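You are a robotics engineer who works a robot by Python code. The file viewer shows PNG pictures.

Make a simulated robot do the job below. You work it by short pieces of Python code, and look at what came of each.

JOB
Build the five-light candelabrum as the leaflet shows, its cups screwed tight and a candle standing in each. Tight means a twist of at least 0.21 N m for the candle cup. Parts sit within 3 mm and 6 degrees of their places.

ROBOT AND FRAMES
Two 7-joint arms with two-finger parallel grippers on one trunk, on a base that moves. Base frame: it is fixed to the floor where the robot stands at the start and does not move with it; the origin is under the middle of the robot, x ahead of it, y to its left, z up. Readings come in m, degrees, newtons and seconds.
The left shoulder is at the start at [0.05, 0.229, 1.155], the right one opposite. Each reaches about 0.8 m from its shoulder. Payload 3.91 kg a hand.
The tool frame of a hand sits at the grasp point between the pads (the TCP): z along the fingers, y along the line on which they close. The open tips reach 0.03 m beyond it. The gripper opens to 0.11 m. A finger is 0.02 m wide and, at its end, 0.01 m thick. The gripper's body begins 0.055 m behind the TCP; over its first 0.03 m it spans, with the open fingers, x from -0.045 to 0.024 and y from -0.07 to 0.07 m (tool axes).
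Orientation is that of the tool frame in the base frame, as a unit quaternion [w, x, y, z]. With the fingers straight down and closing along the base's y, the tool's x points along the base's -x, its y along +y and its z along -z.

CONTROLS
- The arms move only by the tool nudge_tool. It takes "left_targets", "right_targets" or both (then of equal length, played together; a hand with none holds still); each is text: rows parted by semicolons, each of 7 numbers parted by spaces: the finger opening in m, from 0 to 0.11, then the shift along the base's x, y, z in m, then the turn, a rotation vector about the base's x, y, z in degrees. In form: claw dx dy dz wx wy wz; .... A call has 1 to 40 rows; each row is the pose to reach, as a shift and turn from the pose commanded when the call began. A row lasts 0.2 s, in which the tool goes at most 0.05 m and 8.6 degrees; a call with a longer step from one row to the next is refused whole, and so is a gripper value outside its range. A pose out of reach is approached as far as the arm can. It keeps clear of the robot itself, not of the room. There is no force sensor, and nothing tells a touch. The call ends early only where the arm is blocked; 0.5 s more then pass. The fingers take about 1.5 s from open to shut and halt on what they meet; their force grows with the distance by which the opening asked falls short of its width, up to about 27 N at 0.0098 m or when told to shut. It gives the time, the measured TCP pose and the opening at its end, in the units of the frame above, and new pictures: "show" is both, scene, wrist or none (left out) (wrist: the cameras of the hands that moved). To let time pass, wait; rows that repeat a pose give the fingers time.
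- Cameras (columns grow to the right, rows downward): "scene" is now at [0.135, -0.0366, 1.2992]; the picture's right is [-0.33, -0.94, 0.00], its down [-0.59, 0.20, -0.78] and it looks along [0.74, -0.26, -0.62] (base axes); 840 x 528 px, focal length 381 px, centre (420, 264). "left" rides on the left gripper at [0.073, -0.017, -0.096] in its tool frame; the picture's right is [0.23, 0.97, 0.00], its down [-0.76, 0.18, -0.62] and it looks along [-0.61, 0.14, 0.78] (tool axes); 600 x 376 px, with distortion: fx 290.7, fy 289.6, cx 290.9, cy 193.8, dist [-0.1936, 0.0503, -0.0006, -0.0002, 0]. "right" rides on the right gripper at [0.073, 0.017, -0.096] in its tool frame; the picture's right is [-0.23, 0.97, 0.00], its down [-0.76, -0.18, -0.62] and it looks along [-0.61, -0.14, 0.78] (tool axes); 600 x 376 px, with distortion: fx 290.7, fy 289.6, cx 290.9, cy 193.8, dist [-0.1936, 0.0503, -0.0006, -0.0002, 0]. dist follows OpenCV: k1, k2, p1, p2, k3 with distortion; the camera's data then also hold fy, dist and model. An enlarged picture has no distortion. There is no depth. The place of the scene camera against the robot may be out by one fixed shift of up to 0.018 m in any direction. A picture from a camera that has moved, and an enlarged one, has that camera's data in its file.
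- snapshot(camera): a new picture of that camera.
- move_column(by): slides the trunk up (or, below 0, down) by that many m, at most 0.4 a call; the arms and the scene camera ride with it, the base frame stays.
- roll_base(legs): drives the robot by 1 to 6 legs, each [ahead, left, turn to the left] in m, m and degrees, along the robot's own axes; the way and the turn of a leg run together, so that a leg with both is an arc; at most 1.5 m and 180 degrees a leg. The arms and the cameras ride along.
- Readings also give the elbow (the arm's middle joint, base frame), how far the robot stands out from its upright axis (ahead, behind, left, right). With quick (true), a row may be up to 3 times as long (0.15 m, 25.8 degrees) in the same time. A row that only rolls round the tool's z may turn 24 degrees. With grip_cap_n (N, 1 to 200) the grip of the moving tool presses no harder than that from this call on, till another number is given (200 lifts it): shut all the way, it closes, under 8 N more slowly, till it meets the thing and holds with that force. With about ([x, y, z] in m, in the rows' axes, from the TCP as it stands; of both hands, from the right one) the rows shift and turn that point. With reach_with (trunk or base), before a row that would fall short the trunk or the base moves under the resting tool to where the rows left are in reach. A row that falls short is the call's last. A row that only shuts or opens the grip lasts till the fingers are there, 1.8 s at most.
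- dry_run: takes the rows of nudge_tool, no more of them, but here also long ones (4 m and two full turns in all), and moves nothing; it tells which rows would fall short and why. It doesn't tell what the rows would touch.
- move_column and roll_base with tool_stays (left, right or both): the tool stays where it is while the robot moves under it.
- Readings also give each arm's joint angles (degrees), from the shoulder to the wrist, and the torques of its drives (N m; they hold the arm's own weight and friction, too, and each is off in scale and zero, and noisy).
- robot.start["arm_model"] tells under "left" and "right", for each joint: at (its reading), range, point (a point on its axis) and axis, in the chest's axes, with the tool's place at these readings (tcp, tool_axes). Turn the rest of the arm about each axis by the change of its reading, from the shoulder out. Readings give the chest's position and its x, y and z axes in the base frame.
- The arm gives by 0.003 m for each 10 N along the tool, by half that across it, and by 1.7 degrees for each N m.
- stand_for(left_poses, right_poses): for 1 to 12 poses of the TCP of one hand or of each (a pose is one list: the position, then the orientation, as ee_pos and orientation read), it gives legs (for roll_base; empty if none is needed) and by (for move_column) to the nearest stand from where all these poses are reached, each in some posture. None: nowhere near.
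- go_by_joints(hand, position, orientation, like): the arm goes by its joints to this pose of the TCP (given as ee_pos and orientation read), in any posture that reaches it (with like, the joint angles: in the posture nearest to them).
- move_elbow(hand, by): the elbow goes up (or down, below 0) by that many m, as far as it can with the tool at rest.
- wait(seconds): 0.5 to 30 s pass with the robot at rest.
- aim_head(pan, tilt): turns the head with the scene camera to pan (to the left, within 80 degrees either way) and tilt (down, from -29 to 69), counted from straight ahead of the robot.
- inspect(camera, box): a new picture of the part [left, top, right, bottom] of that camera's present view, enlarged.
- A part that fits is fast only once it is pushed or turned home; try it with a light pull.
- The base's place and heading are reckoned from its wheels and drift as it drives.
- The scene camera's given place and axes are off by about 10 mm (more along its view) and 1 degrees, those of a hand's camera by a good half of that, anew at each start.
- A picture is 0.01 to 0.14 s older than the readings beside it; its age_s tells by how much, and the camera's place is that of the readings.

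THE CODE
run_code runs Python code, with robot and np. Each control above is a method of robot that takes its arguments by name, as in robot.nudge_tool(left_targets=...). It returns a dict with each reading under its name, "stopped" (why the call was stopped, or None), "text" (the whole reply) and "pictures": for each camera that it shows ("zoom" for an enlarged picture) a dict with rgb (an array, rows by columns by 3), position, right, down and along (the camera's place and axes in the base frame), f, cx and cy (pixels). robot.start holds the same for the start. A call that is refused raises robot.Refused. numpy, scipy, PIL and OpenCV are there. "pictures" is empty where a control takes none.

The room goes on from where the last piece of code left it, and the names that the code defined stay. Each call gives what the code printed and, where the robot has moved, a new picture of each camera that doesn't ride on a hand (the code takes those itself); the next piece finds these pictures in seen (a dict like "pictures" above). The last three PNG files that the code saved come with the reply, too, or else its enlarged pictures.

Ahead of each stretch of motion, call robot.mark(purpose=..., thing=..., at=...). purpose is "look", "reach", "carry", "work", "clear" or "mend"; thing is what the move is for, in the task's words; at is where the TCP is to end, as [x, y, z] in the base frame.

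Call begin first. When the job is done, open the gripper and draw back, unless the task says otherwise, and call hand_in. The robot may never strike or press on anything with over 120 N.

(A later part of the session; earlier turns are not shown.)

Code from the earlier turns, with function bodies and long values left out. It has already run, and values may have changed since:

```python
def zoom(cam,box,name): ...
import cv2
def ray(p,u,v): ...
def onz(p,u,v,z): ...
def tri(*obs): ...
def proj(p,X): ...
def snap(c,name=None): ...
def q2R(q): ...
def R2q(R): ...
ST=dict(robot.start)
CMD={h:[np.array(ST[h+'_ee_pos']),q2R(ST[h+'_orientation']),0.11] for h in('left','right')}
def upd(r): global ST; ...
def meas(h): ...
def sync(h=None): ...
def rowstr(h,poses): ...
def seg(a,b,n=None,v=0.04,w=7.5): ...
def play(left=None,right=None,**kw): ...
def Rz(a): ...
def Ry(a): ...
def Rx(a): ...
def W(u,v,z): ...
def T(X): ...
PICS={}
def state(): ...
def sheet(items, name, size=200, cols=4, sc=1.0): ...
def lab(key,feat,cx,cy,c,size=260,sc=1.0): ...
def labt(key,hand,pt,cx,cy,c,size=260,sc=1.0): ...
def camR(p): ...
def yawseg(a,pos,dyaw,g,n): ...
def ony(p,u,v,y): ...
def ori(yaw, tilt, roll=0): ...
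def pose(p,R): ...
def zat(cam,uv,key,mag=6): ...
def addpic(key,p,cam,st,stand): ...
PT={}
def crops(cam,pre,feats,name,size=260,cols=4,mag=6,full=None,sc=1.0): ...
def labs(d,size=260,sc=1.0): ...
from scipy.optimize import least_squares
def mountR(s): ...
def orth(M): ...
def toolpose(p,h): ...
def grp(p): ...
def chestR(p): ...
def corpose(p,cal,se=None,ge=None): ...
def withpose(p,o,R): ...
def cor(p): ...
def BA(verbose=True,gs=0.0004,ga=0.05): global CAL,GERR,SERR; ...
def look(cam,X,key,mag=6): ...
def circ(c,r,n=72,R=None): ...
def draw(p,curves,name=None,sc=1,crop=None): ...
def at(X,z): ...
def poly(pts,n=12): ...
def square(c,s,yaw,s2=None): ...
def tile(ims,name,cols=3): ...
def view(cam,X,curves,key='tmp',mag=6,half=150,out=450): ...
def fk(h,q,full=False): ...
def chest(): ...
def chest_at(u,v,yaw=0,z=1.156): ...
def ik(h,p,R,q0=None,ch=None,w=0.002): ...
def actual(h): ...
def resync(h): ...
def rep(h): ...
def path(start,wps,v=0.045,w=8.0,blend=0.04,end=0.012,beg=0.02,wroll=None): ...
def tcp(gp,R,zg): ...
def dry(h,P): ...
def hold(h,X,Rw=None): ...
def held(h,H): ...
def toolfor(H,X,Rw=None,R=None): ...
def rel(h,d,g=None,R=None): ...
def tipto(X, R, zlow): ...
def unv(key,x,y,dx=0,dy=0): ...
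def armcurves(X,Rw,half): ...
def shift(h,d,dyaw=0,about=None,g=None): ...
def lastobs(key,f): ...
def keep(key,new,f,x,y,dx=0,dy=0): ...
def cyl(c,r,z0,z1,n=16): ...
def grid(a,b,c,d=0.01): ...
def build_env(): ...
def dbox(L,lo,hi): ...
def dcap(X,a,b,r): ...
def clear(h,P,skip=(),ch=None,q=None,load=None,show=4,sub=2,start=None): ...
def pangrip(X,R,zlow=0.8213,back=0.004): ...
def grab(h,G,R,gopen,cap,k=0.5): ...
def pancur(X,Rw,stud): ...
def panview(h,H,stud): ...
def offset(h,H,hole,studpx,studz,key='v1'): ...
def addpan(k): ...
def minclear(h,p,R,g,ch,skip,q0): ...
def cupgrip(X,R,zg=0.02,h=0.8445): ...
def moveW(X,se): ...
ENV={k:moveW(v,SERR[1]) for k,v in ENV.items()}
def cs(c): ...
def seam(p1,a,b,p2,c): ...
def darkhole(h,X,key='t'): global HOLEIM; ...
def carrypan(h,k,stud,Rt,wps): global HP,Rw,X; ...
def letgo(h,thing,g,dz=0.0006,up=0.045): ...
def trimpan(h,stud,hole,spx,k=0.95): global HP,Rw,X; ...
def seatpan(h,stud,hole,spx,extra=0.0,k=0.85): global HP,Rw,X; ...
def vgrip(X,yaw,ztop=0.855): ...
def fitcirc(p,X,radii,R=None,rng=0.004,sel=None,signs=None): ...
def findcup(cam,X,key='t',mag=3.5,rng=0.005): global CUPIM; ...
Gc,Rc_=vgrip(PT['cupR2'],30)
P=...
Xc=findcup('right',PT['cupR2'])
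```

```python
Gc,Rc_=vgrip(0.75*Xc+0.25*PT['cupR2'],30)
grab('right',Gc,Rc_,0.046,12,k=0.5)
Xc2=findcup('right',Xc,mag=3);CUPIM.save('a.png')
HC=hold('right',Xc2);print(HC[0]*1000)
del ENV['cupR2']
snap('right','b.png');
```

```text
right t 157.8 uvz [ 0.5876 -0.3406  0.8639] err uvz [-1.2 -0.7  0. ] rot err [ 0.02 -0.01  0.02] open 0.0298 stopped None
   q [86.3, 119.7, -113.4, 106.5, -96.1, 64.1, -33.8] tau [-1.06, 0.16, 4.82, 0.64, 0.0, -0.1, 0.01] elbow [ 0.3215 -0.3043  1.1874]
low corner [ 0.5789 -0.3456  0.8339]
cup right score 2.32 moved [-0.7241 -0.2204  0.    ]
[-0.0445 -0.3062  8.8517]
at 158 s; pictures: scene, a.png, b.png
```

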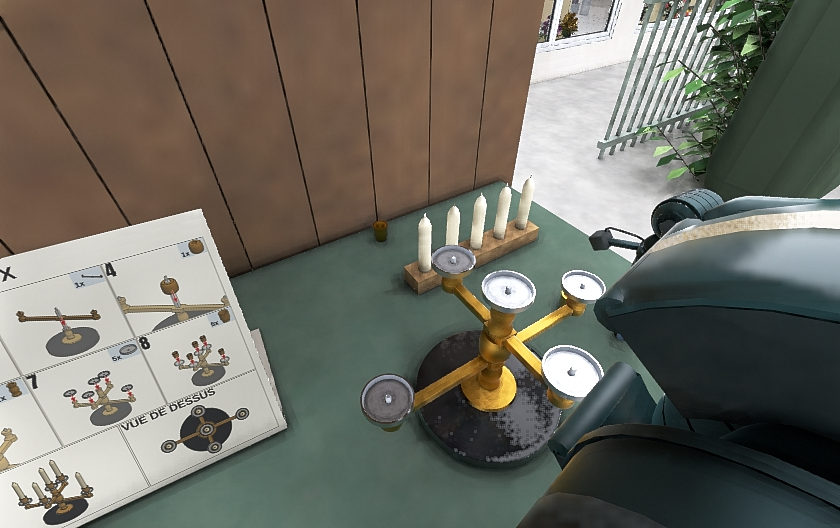

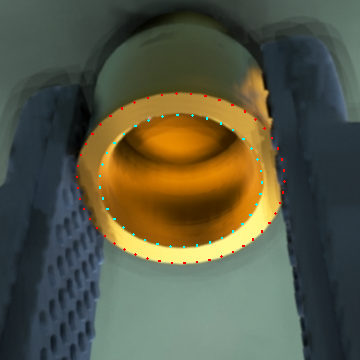

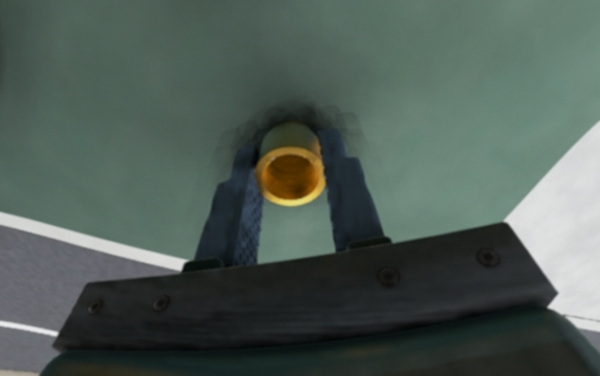

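```python
def findpan(cam,X,key='t',mag=2.2,rng=0.004,sel=None):
    p=look(cam,X,key,mag);uv,sc=fitcirc(p,X,[.0275,.0257],rng=rng,sel=sel);Y=onz(p,*uv,X[2])
    return Y,sc,p,uv
def rim(k): return PT[k]-[0,0,0.0024 if k=='stem' else 0.0016]
def cupview(h,H,stud,cams=None):
    X,Rw=held(h,H);M=Rw.as_matrix();print('cup top',T(X),'stud',T(PT[stud]),'diff',T(PT[stud]-X)*1000,Rw.apply([0,0,1]))
    cur=[np.concatenate([circ(X,.016,48,M),circ(X,.0125,36,M)]),circ(X-M[:,2]*.035,.012,36,M),circ(PT[stud],.002,12),circ(rim(stud),.0275,72)]
    mid=(X+PT[stud])/2;ims=[]
    for i,c in enumerate(cams or (h,'scene')):
        ims.append(view(c,mid,cur,'v%d'%(i+1),mag=2.6 if c==h else 4.5,half=185,out=555))
    tile(ims,'a.png',len(ims));return X,Rw
Rt=ori(175,0)
tg,_=toolfor(HC,PT['aR']+[0,0,0.035+0.012],R=Rt)
p0=CMD['right'][0]
wp=[(p0+[0,0,.09],ori(35,0),0),(p0+W(.005,.015,.17),ori(95,0),0),(tg+W(-.004,-.012,.015),ori(165,0),0),(tg,Rt,0)]
P=path(CMD['right'],wp,blend=0.04,w=18,beg=0.012,end=0.008)
print(len(P),dry('right',P));clear('right',P[:-2],load=(HC[0],HC[0]+[0,0,.02],0.017),show=6)
robot.mark(purpose='carry',thing='candle cup',at=list(map(float,tg-[0,0,.012])))
try:
    r=play(right=P)
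except robot.Refused as e:
    print('refused',e)
    P=path(CMD['right'],wp,blend=0.04,beg=0.012,end=0.008);r=play(right=P)
X,Rw=cupview('right',HC,'aR')
```

```text
14 every row is in reach
clear: [(('aR', 'load'), 21, 11), (('pan_aR', 'load'), 22, 11), (('aR', 'finger'), 36, 11), (('pan_aR', 'body'), 36, 0), (('pan_aR', 'finger'), 37, 11)] q end [  88.  118.  -81.  126.  -85.   96. -148.]
refused row 4 steps farther than a row can; nothing moved
right t 163.0 uvz [ 0.6292 -0.2305  1.0208] err uvz [ 0.8 -0.8 -0.2] rot err [-0.17 -0.   -0.03] open 0.0297 stopped None
   q [85.5, 116.6, -81.2, 127.1, -85.7, 92.6, -156.0] tau [0.07, -0.1, 5.25, -0.02, 0.03, -0.06, -0.02] elbow [ 0.3423 -0.3098  1.1987]
cup top [ 0.6292 -0.2308  1.0119] stud [ 0.6285 -0.23    0.9651] diff [ -0.7709   0.7961 -46.8403] [0.0006 0.0027 1.    ]
at 163 s; pictures: scene, a.png
```

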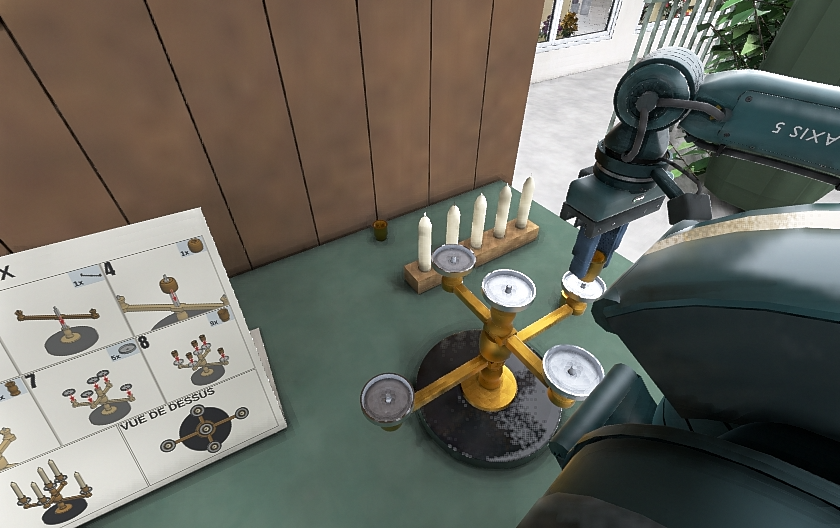

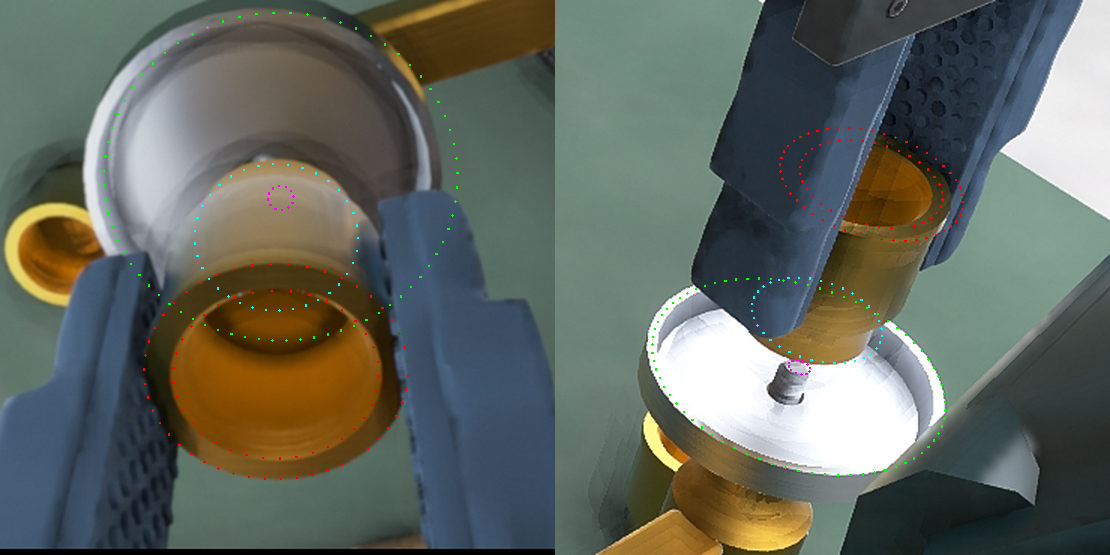

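```python
def align(h,H,stud,cams=None,man=None,show=True):
    X,Rw=held(h,H);cams=cams or (h,'scene');ob=[];ims=[];Pn=rim(stud)
    for i,c in enumerate(cams):
        mid=(X+PT[stud])/2;p=look(c,mid,'v%d'%(i+1),2.6 if c==h else 4.5);cc=proj(p,mid);x0,y0=int(cc[0]-185),int(cc[1]-185);PICS['v%d'%(i+1)]['crop']=(x0,y0,1.5)
        uc,s1=fitcirc(p,X,[.016,.0125],rng=0.0045 if c!=h else 0.003,R=Rw.as_matrix())
        up,s2=fitcirc(p,Pn,[.0275,.0257],rng=0.005)
        if man and (c,'cup') in man: uc=unv('v%d'%(i+1),*man[(c,'cup')],555*i)
        if man and (c,'pan') in man: up=unv('v%d'%(i+1),*man[(c,'pan')],555*i)
        ob.append((p,uc,up,c));Yc=onz(p,*uc,X[2]);Yp=onz(p,*up,Pn[2]);print(c,'scores',round(s1,2),round(s2,2),'pan-cup on known heights',T(Yp-Yc)[:2]*1000)
        ims.append(draw(p,[np.concatenate([circ(Yc,.016,48),circ(Yc,.0125,36)]),np.concatenate([circ(Yp,.0275,72),circ(Yp,.0257,60)]),circ(Yc-[0,0,.035],.012,36),circ(Yp+[0,0,.0016],.002,10)],None,sc=1.5,crop=(x0,y0,x0+370,y0+370)))
    def f(x):
        C=X+x[:3];Q=Pn+x[3:6];r=[x[:3]/[.002,.002,.001],x[3:6]/[.001,.001,.0005]]
        for i,(p,uc,up,c) in enumerate(ob):
            t=x[6+3*i:9+3*i];r.append(t/0.0015)
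            if c==h: r.append((x[:3]-t)/[.002,.002,.0007])
            for Y,uv in((C,uc),(Q,up)):
                dep=(Y-p['position'])@p['along'];r.append((proj(p,Y-t)-uv)*dep/p['f']/(0.0002 if c==h else 0.0003))
        return np.concatenate(r)
    s=least_squares(f,np.zeros(6+3*len(ob)),x_scale=0.001);D=(PT[stud]+s.x[3:6])-(X+s.x[:3])
    print('stud - cup top (uvz mm)',T(D)*1000,'cost',round(2*s.cost,1),'cup true-read',T(s.x[:3])*1000,'pan shift',T(s.x[3:6])*1000)
    tile(ims,'a.png',len(ims));return D
D=align('right',HC,'aR')
```

```text
right scores 1.73 1.48 pan-cup on known heights [-2.2667 -2.1648]
scene scores 1.35 1.67 pan-cup on known heights [1.7328 1.4791]
stud - cup top (uvz mm) [  1.0199  -2.4696 -50.2223] cost 78.3 cup true-read [-1.6264  1.9724  2.5838] pan shift [ 0.1644 -1.2933 -0.7982]
at 163 s; pictures: a.png
```

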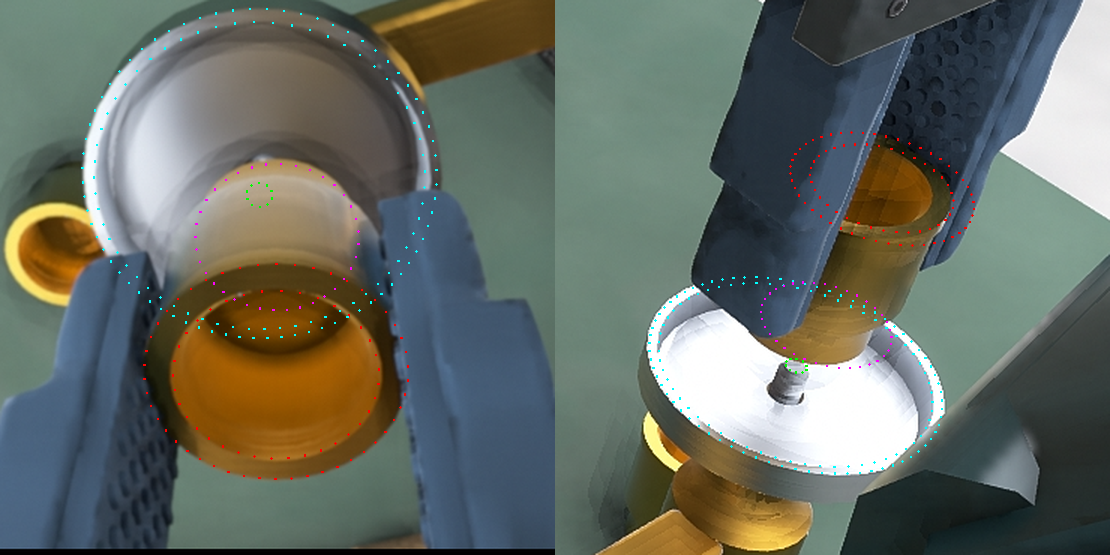

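```python
D=align('right',HC,'aR',man={('scene','cup'):(858,182)})
```

```text
right scores 1.73 1.48 pan-cup on known heights [-2.2667 -2.1648]
scene scores 1.34 1.67 pan-cup on known heights [-1.6803 -0.7731]
stud - cup top (uvz mm) [ -1.4735  -2.2047 -47.8951] cost 8.0 cup true-read [0.5395 1.9283 0.783 ] pan shift [-0.1632 -1.0725 -0.2718]
at 163 s; pictures: a.png
```

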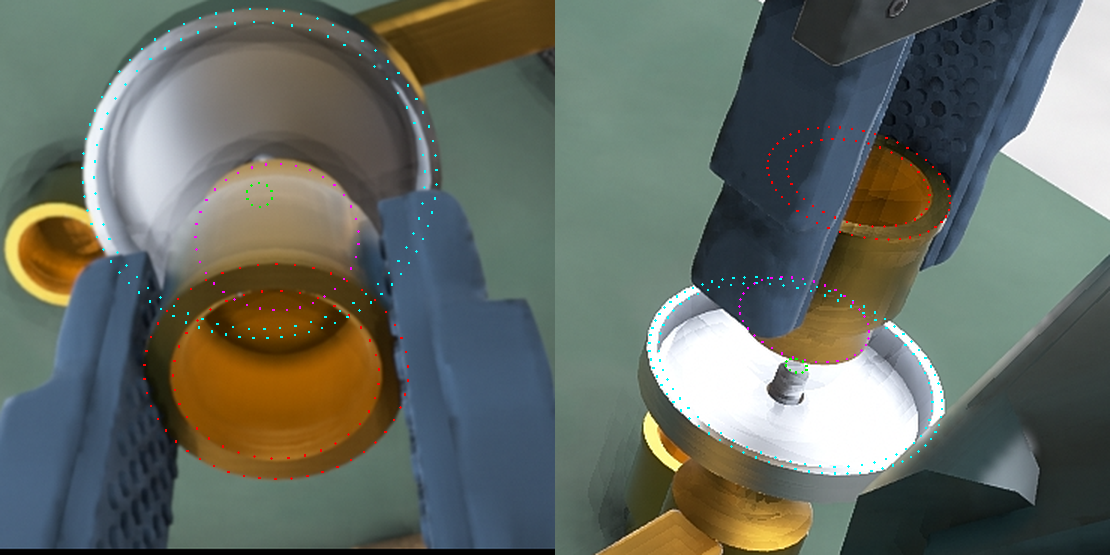

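```python
dd=W(-0.0013,-0.0021,0)
r=play(right=[rel('right',dd*0.7+[0,0,-.005]),rel('right',dd+[0,0,-.009]),rel('right',dd+[0,0,-.011])])
D=align('right',HC,'aR')
```

```text
right t 163.8 uvz [ 0.6273 -0.2335  1.0105] err uvz [ 0.2 -1.7  0.6] rot err [-0.2  -0.03 -0.  ] open 0.0297 stopped None
   q [84.6, 117.4, -83.1, 127.3, -86.9, 90.2, -156.7] tau [0.05, 0.73, 4.98, -0.09, -0.05, -0.12, 0.01] elbow [ 0.334  -0.308   1.1992]
right scores 1.74 1.46 pan-cup on known heights [0.7079 0.1879]
scene scores 1.35 1.63 pan-cup on known heights [4.8643 3.3484]
stud - cup top (uvz mm) [  3.9875  -0.114  -39.8091] cost 77.6 cup true-read [-2.2838  2.4524  2.4363] pan shift [ 0.6046 -1.4779 -0.7905]
at 164 s; pictures: scene, a.png
```

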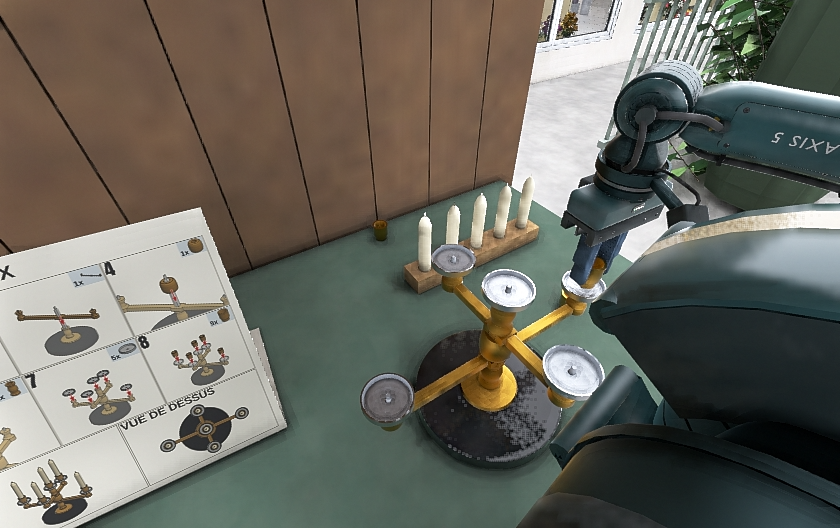

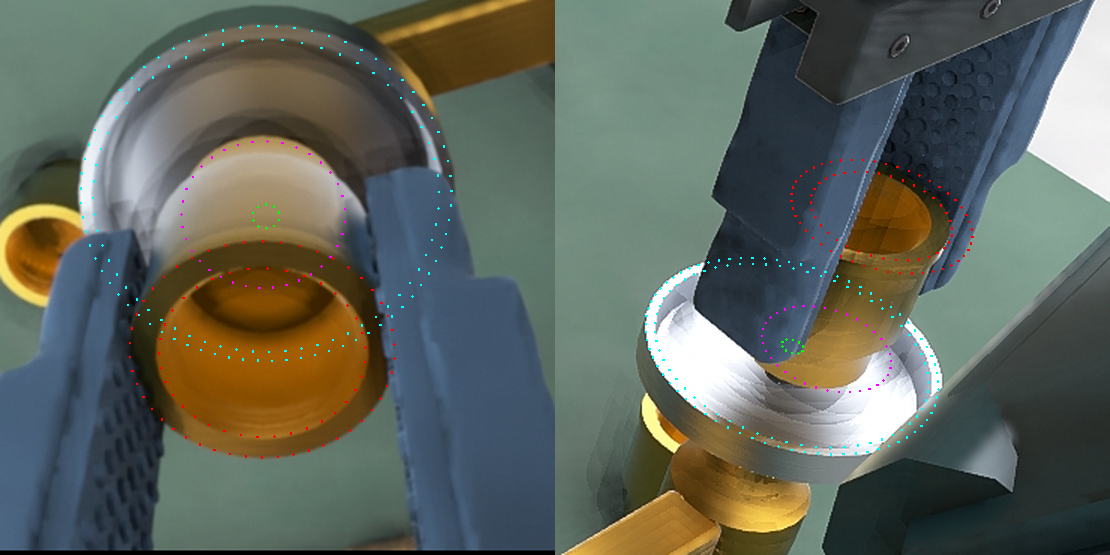

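```python
dd=W(0.0008,0.0003,0)
r=play(right=[rel('right',dd+[0,0,-.001]),rel('right',dd+[0,0,-.003]),rel('right',dd+[0,0,-.0048])])
D=align('right',HC,'aR',cams=('right',))
X,Rw=cupview('right',HC,'aR')
```

```text
right t 164.8 uvz [ 0.6273 -0.2317  1.0051] err uvz [-0.6 -0.2 -0. ] rot err [-0.16  0.04 -0.09] open 0.0297 stopped None
   q [84.3, 117.2, -83.9, 127.3, -87.5, 89.3, -156.5] tau [-0.15, 0.39, 4.75, 0.01, -0.06, -0.12, 0.02] elbow [ 0.3398 -0.3085  1.1967]
right scores 1.73 1.51 pan-cup on known heights [-0.7148 -0.5808]
stud - cup top (uvz mm) [ -0.5882  -0.5544 -31.3459] cost 4.1 cup true-read [1.027  1.5075 0.1201] pan shift [-0.7146 -1.0545 -0.0449]
cup top [ 0.6273 -0.232   0.9963] stud [ 0.6285 -0.23    0.9651] diff [  1.1534   2.0076 -31.1809] [0.0013 0.0023 1.    ]
at 165 s; pictures: scene, a.png
```

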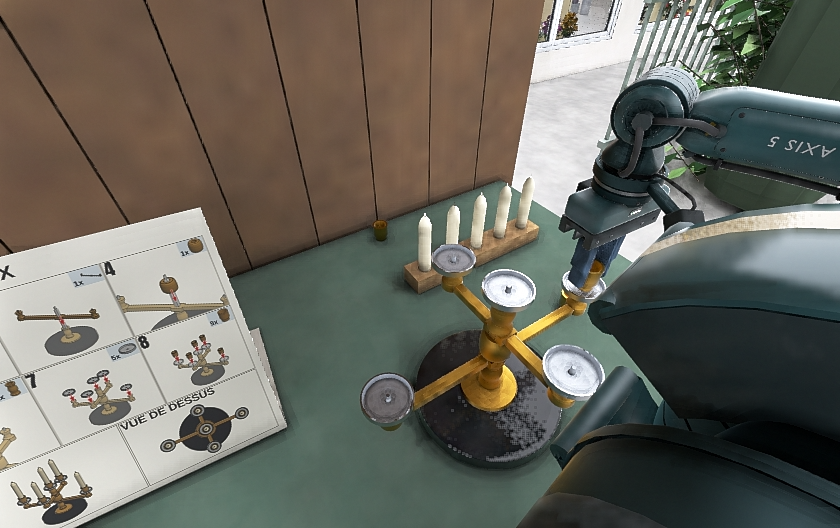

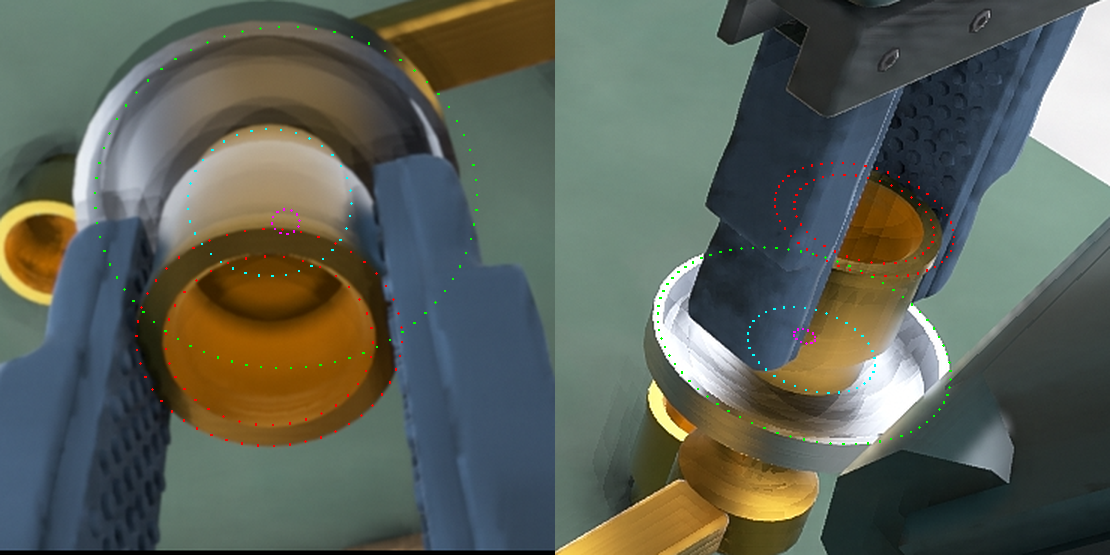

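```python
def force(h):
    q=ST[h+'_joint angles'];a,B,pts,axs=fk(h,q,True);c,Rc=chest()
    return (np.cross(axs,a-pts)@Rc.T),axs@Rc.T
J,Ax=force('right');print('dtau/dFz',J[:,2],'axis7',Ax[6])
robot.mark(purpose='work',thing='candle cup',at=list(map(float,CMD['right'][0]-[0,0,.004])))
r=play(right=[rel('right',[0,0,-.0015]),rel('right',[0,0,-.0015])])
X,Rw=cupview('right',HC,'aR')
```

```text
dtau/dFz [ 0.1755  0.025   0.2707 -0.0143 -0.0006  0.0002  0.    ] axis7 [-0.0011 -0.0032 -1.    ]
right t 165.3 uvz [ 0.6274 -0.2325  1.0035] err uvz [-0.5 -1.  -0.1] rot err [-0.05  0.06 -0.08] open 0.0297 stopped None
   q [84.2, 117.2, -84.1, 127.2, -87.5, 89.0, -156.6] tau [-0.4, 0.32, 4.59, -0.04, -0.02, -0.04, 0.05] elbow [ 0.3398 -0.3085  1.1967]
cup top [ 0.6274 -0.2328  0.9947] stud [ 0.6285 -0.23    0.9651] diff [  1.0466   2.8174 -29.6135] [0.001  0.0005 1.    ]
at 165 s; pictures: scene, a.png
```

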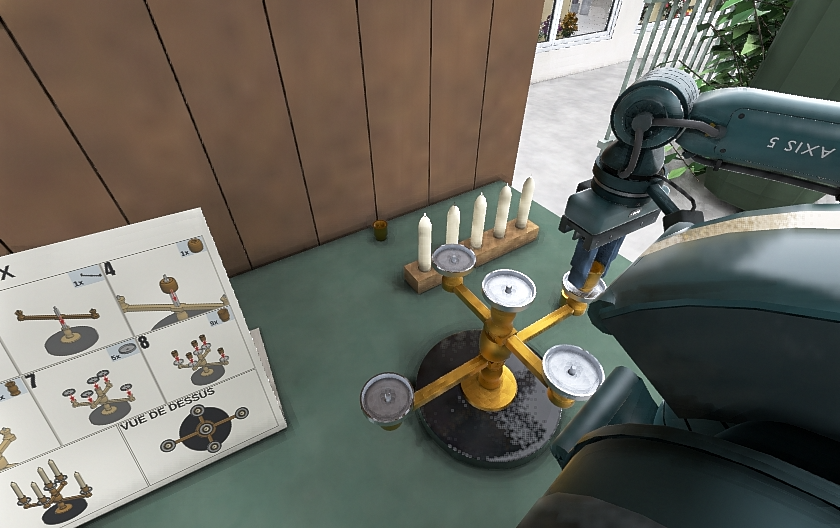

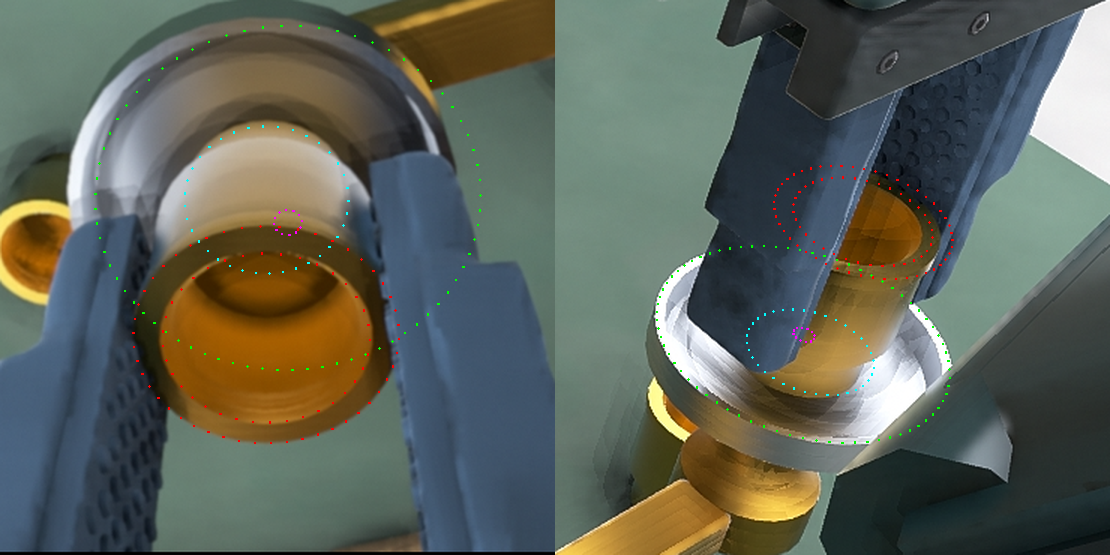

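```python
def turn(h,ang,dz=0.0,step=20,g=None,lead=0.0,**kw):
    n=max(1,int(np.ceil(abs(ang)/step)));p,R,g0=CMD[h]
    P=[(p+[0,0,-lead-dz*i/n],R*Rz(ang*i/n),g0 if g is None else g) for i in range(1,n+1)]
    return play(**{h:P},**kw)
def watch(h,stud,ztop,name='a.png'):
    X=at(PT[stud],ztop);ims=[]
    ims.append(view(h,(X+PT[stud])/2,[],'v1',mag=2.4,half=185,out=444))
    ims.append(view('scene',X-[0,0,.02],[circ(rim(stud),.0275,72)],'v2',mag=4.5,half=185,out=444))
    ims.append(view('scene',PT['aL'],[circ(rim('aL'),.0275,72),circ(PT['aL'],.002,10)],'v3',mag=4,half=185,out=444))
    tile(ims,name,3)
try:
    r=turn('right',120,dz=0.0006,lead=0.0004)
except robot.Refused as e:
    print('refused',e)
watch('right','aR',0.994)
```

```text
right t 167.1 uvz [ 0.6284 -0.2319  1.0032] err uvz [ 0.5 -0.4  0.6] rot err [ 0.06  0.16 -0.06] open 0.0291 stopped None
   q [84.1, 117.1, -84.0, 127.0, -87.4, 89.1, -36.6] tau [-0.12, 0.07, 4.2, 0.2, 0.23, -0.25, -0.06] elbow [ 0.3381 -0.3077  1.1992]
at 167 s; pictures: scene, a.png
```

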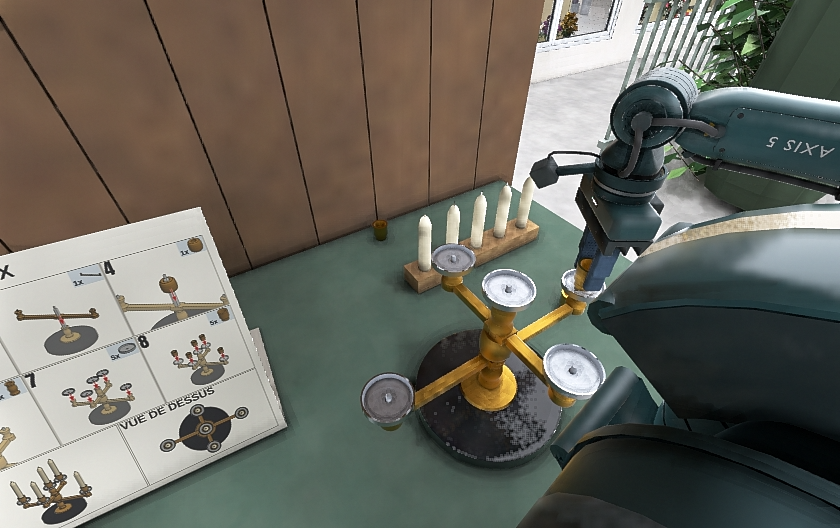

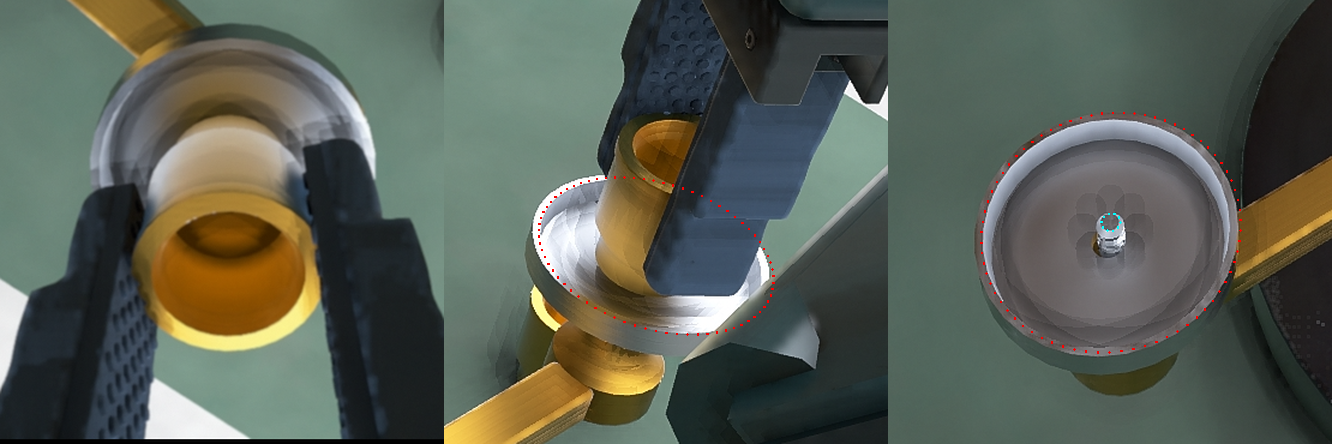

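```python
r=turn('right',195,dz=0.0008)
print([l for l in r['text'].split('\n') if 'allow' in l])
watch('right','aR',0.994)
```

```text
right t 169.6 uvz [ 0.6285 -0.2317  1.0021] err uvz [ 0.5 -0.2  0.2] rot err [ 0.15  0.02 -0.05] open 0.0291 stopped None
   q [81.5, 117.4, -82.4, 127.0, -86.7, 87.7, 158.2] tau [-0.46, 1.63, 4.47, -0.52, -0.44, 0.03, -0.04] elbow [ 0.337  -0.3071  1.2056]
["right joints allow a turn about the tool's z of: [10.0, -330.0]"]
at 170 s; pictures: scene, a.png
```

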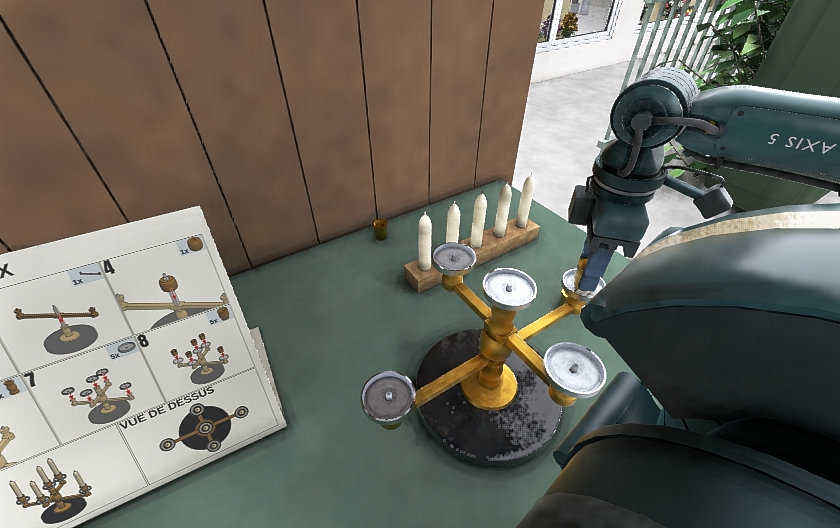

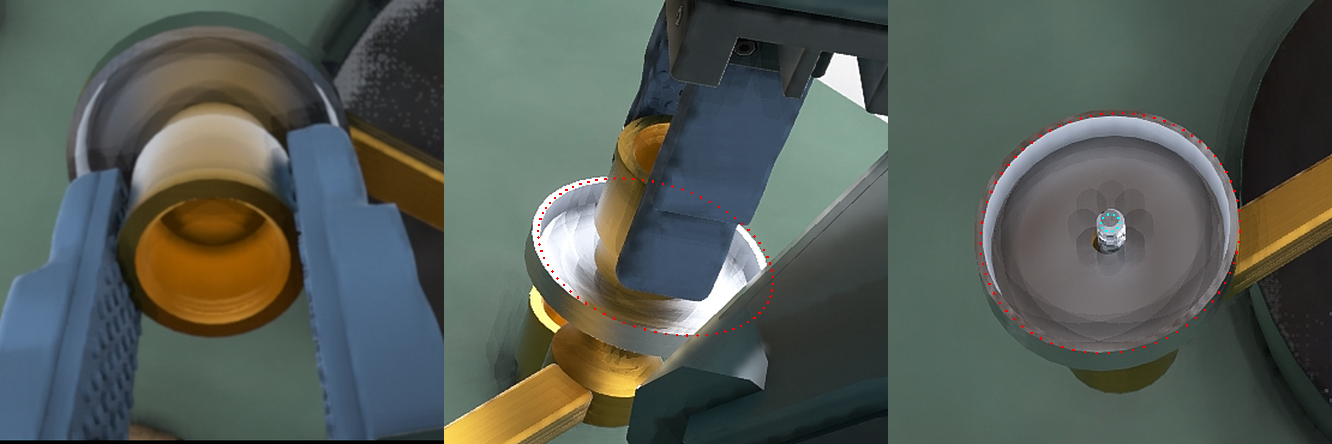

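```python
def unwind(h,ang,gopen=0.042,dz=0.0):
    p,R,g0=CMD[h];n=int(np.ceil(abs(ang)/23.5))
    P=[(p,R,gopen)]+[(p+[0,0,-dz*i/n],R*Rz(-ang*i/n),gopen) for i in range(1,n+1)]
    return play(**{h:P})
r=unwind('right',322)
def cupheight(h,stud,ztop,cams=None):
    ims=[];out=[]
    for i,c in enumerate(cams or (h,'scene')):
        X=at(PT[stud],ztop);mid=(X+PT[stud])/2;p=look(c,mid,'v%d'%(i+1),2.5 if c==h else 4.5);cc=proj(p,mid);x0,y0=int(cc[0]-185),int(cc[1]-185);PICS['v%d'%(i+1)]['crop']=(x0,y0,1.5)
        up,s2=fitcirc(p,rim(stud),[.0275,.0257],rng=0.005);Yp=onz(p,*up,rim(stud)[2])
        uc,s1=fitcirc(p,at(Yp,ztop),[.016,.0125],rng=0.003)
        o,d=ray(p,*uc);t=(Yp-o)[:2]@d[:2]/(d[:2]@d[:2]);Yc=o+t*d
        print(c,'scores',round(s1,2),round(s2,2),'cup top over pan rim mm',round((Yc-Yp)[2]*1000,2),'side',np.round(T(Yc-Yp)[:2]*1000,2),'pan moved',np.round(T(Yp-rim(stud))[:2]*1000,1))
        if c==h: print('   cup in tool',hold(h,Yc)[0]*1000)
        ims.append(draw(p,[np.concatenate([circ(Yc,.016,48),circ(Yc,.0125,36)]),np.concatenate([circ(Yp,.0275,72),circ(Yp,.0257,60)])],None,sc=1.5,crop=(x0,y0,x0+370,y0+370)))
    tile(ims,'a.png',len(ims))
cupheight('right','aR',0.994)
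```

```text
right t 173.4 uvz [ 0.6282 -0.2312  1.003 ] err uvz [0.3 0.4 1.1] rot err [-0.04 -0.03  0.05] open 0.0427 stopped None
   q [86.8, 117.1, -86.9, 127.2, -88.6, 89.4, -163.7] tau [-0.27, -0.67, 4.62, 0.14, -0.03, -0.07, 0.05] elbow [ 0.3384 -0.3069  1.1938]
right scores 1.88 1.27 cup top over pan rim mm 32.13 side [0.22 1.12] pan moved [-0.5 -2.4]
   cup in tool [ 0.041  -0.1603  7.3453]
scene scores 1.44 1.65 cup top over pan rim mm 31.32 side [-0.04 -0.02] pan moved [0.6 0.1]
at 173 s; pictures: scene, a.png
```

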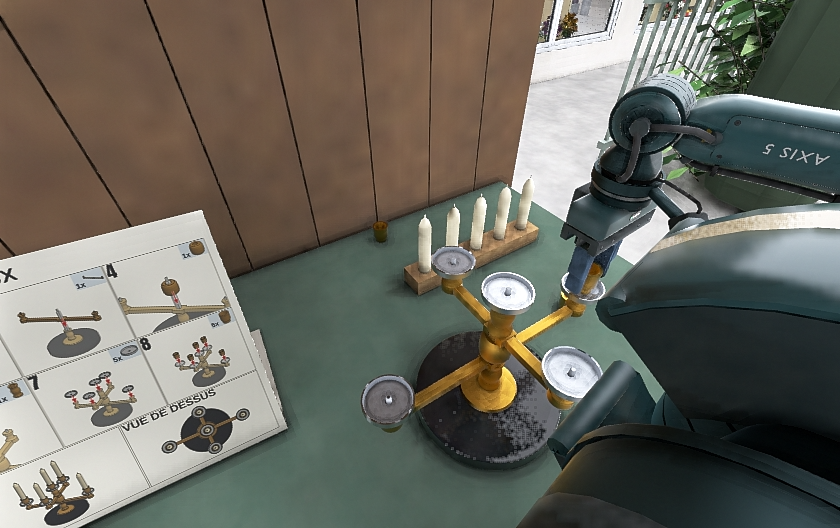

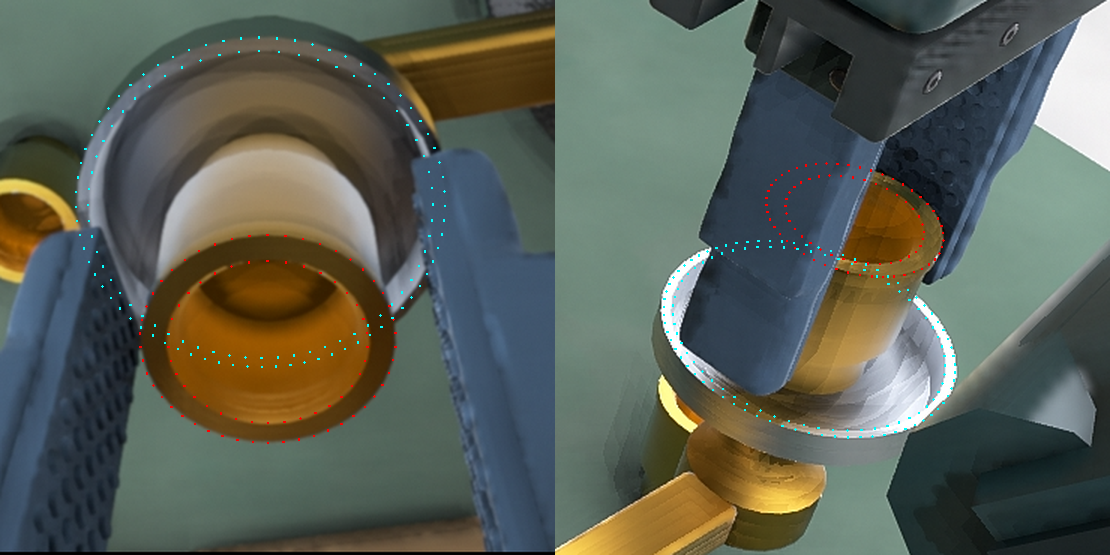

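```python
def stroke(h,ang,dz=0.001,cap=12,step=23.5,lead=0.0):
    p,R,g0=CMD[h];n=int(np.ceil(abs(ang)/step))
    P=([(p,R,0.0)] if g0>0 else [])+[(p+[0,0,-lead-dz*i/n],R*Rz(ang*i/n),0.0) for i in range(1,n+1)]
    return play(**{h:P},grip_cap_n=cap)
r=stroke('right',326,dz=0.001,lead=0.0003)
cupheight('right','aR',0.9935)
```

```text
right t 177.7 uvz [ 0.6288 -0.2316  1.0009] err uvz [ 0.8 -0.1  0.3] rot err [-0.11  0.06 -0.17] open 0.0293 stopped None
   q [83.1, 117.2, -84.3, 127.2, -87.7, 87.8, 162.6] tau [-0.17, 0.43, 4.98, 0.01, -0.01, -0.07, 0.01] elbow [ 0.3386 -0.3065  1.2024]
right scores 1.76 1.29 cup top over pan rim mm 31.6 side [-0.43  1.04] pan moved [-0.  -3.1]
   cup in tool [0.9283 0.0158 5.7982]
scene scores 1.37 1.66 cup top over pan rim mm 30.48 side [-0.13 -0.06] pan moved [1. 0.]
at 178 s; pictures: scene, a.png
```

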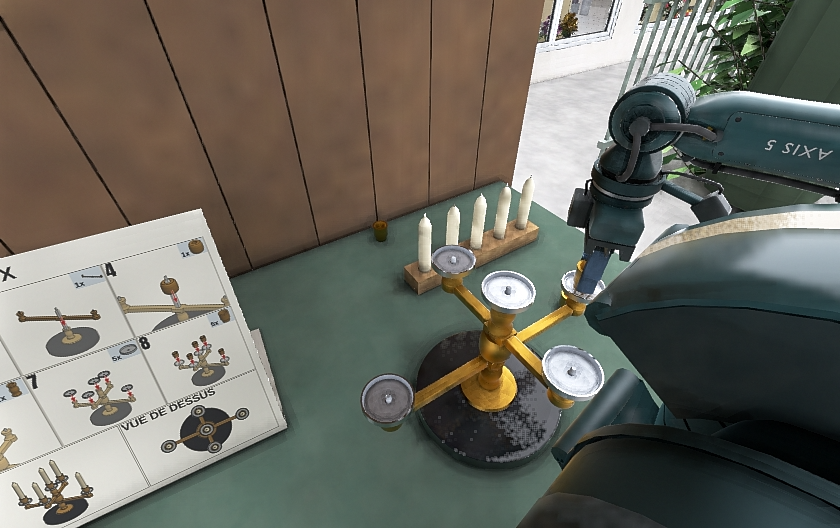

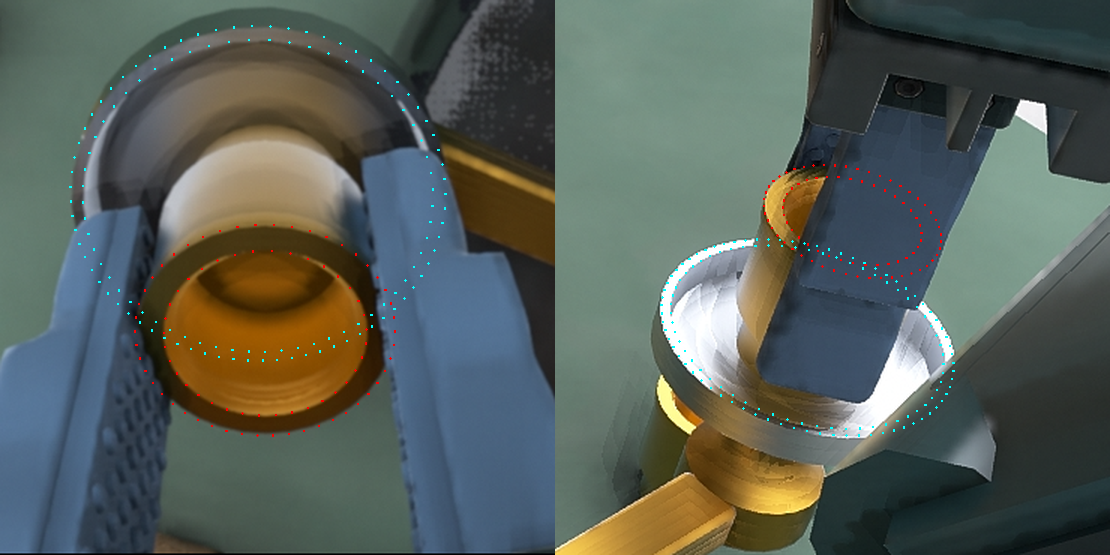

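```python
def cycle(h,back,fwd,dz=0.0009,cap=12,gopen=0.041,dxy=(0,0,0)):
    p,R,g0=CMD[h];n=int(np.ceil(back/23.5));m=int(np.ceil(fwd/23.5));dxy=np.asarray(dxy)
    P=[(p,R,gopen)]+[(p+dxy*i/n,R*Rz(-back*i/n),gopen) for i in range(1,n+1)]
    R2=R*Rz(-back);p=p+dxy
    P+=[(p,R2,0.0)]+[(p+[0,0,-dz*i/m],R2*Rz(fwd*i/m),0.0) for i in range(1,m+1)]
    return play(**{h:P},grip_cap_n=cap)
r=cycle('right',326,326)
cupheight('right','aR',0.9925)
```

```text
right t 185.6 uvz [ 0.6288 -0.2316  0.9998] err uvz [ 0.9 -0.1  0.2] rot err [-0.28  0.12  0.07] open 0.0293 stopped None
   q [83.8, 117.2, -85.4, 127.3, -88.4, 87.6, 162.5] tau [0.04, 0.43, 5.67, -0.25, -0.28, 0.12, 0.04] elbow [ 0.3383 -0.3066  1.2016]
right scores 1.75 1.28 cup top over pan rim mm 31.22 side [-0.51  1.22] pan moved [ 0.3 -3.2]
   cup in tool [ 0.7347 -0.0047  5.1177]
scene scores 1.34 1.62 cup top over pan rim mm 29.48 side [-0.13 -0.06] pan moved [ 0.4 -0.1]
at 186 s; pictures: scene, a.png
```

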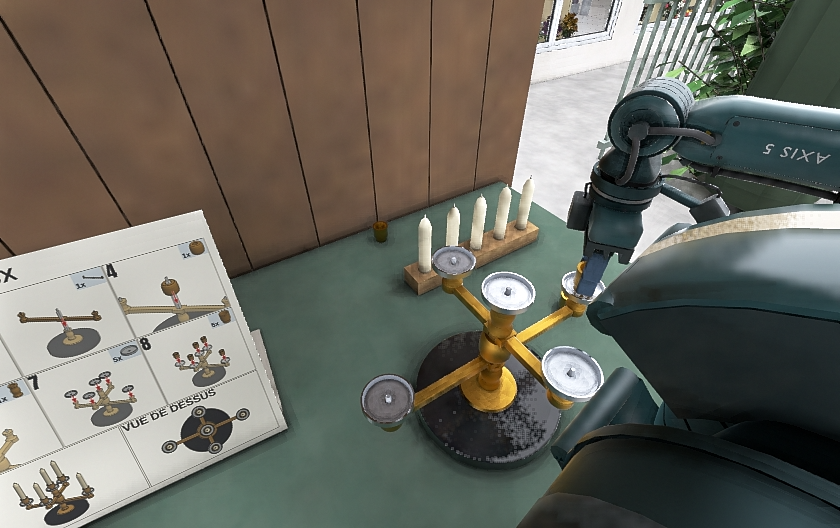

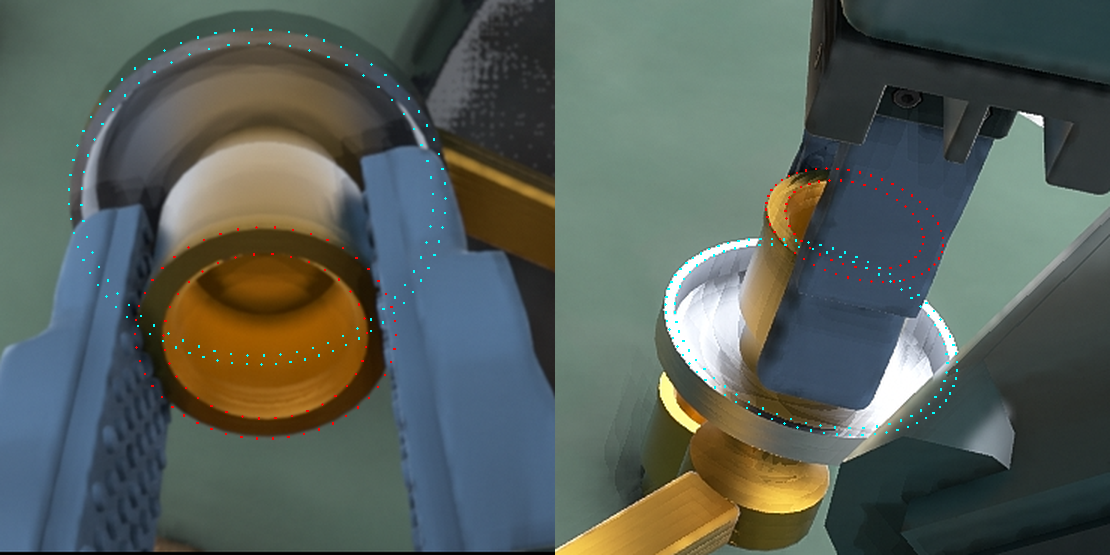

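```python
def j7(h): return ST[h+'_joint angles'][6],ST[h+'_joint torques'][6]
r=cycle('right',326,140,dz=0.0005)
for i in range(3):
    if abs(j7('right')[1])>0.13: break
    r=stroke('right',62,dz=0.0002,step=21)
cupheight('right','aR',0.992)
```

```text
right t 191.9 uvz [ 0.6282 -0.2319  0.9994] err uvz [ 0.3 -0.3  0.3] rot err [ 0.19 -0.    0.27] open 0.0309 stopped None
   q [85.1, 117.2, -86.2, 127.1, -88.4, 88.1, -23.9] tau [0.04, 0.6, 4.99, 0.02, -0.15, -0.36, 0.24] elbow [ 0.3375 -0.3096  1.1999]
right scores 2.08 1.47 cup top over pan rim mm 30.43 side [-0.45  0.82] pan moved [ 0.3 -2.6]
   cup in tool [0.0776 0.0152 5.4759]
scene scores 1.24 1.65 cup top over pan rim mm 29.78 side [-0.18 -0.08] pan moved [0.8 0.4]
at 192 s; pictures: scene, a.png
```

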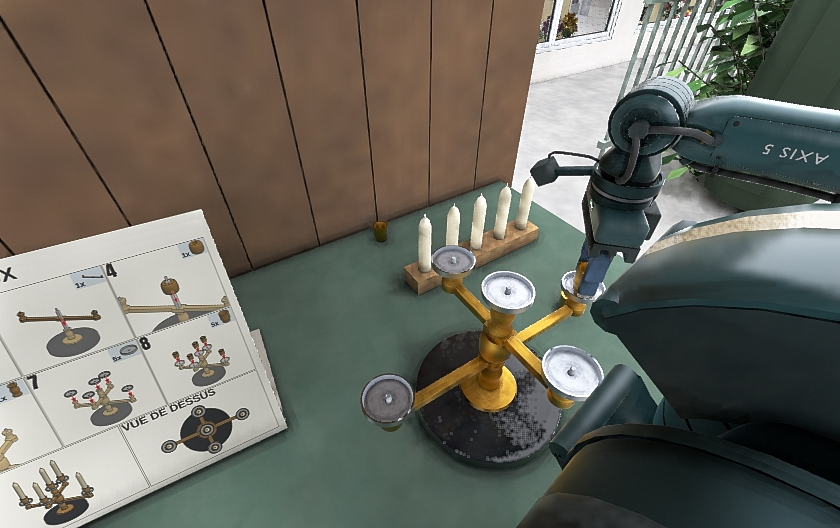

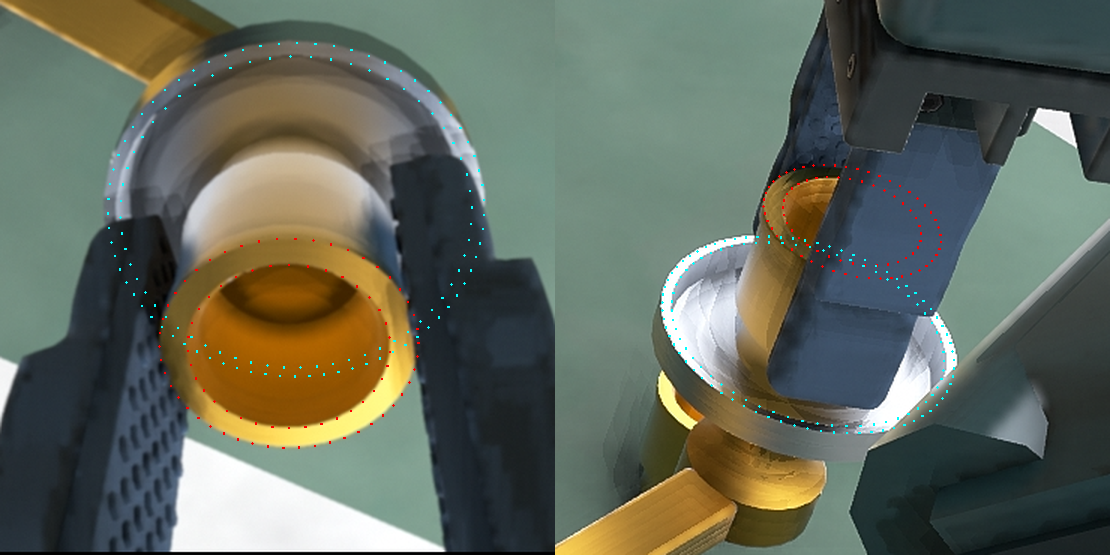

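```python
r=stroke('right',8,dz=0,cap=20,step=4)
r=stroke('right',8,dz=0,cap=20,step=4)
cupheight('right','aR',0.992)
```

```text
right t 192.8 uvz [ 0.6276 -0.232   0.9997] err uvz [-0.3 -0.5  0.5] rot err [ 0.23 -0.02 -0.07] open 0.0307 stopped None
   q [84.5, 117.2, -85.8, 127.1, -88.3, 87.8, -15.8] tau [-0.13, 0.81, 5.2, 0.08, -0.12, -0.26, 0.2] elbow [ 0.3349 -0.3059  1.2003]
right t 193.5 uvz [ 0.6267 -0.2315  0.9987] err uvz [-1.3  0.  -0.4] rot err [ 0.21 -0.08  0.18] open 0.03 stopped None
   q [83.9, 117.2, -85.4, 127.1, -88.1, 87.6, -7.9] tau [0.14, 0.44, 5.47, -0.57, -0.09, -0.18, 0.13] elbow [ 0.3374 -0.3078  1.2011]
right scores 1.95 1.5 cup top over pan rim mm 30.11 side [-0.21  0.91] pan moved [-1. -2.]
   cup in tool [ 0.6328 -0.0464  5.1548]
scene scores 1.55 1.73 cup top over pan rim mm 29.44 side [-0.27 -0.13] pan moved [1.2 0.3]
at 193 s; pictures: scene, a.png
```

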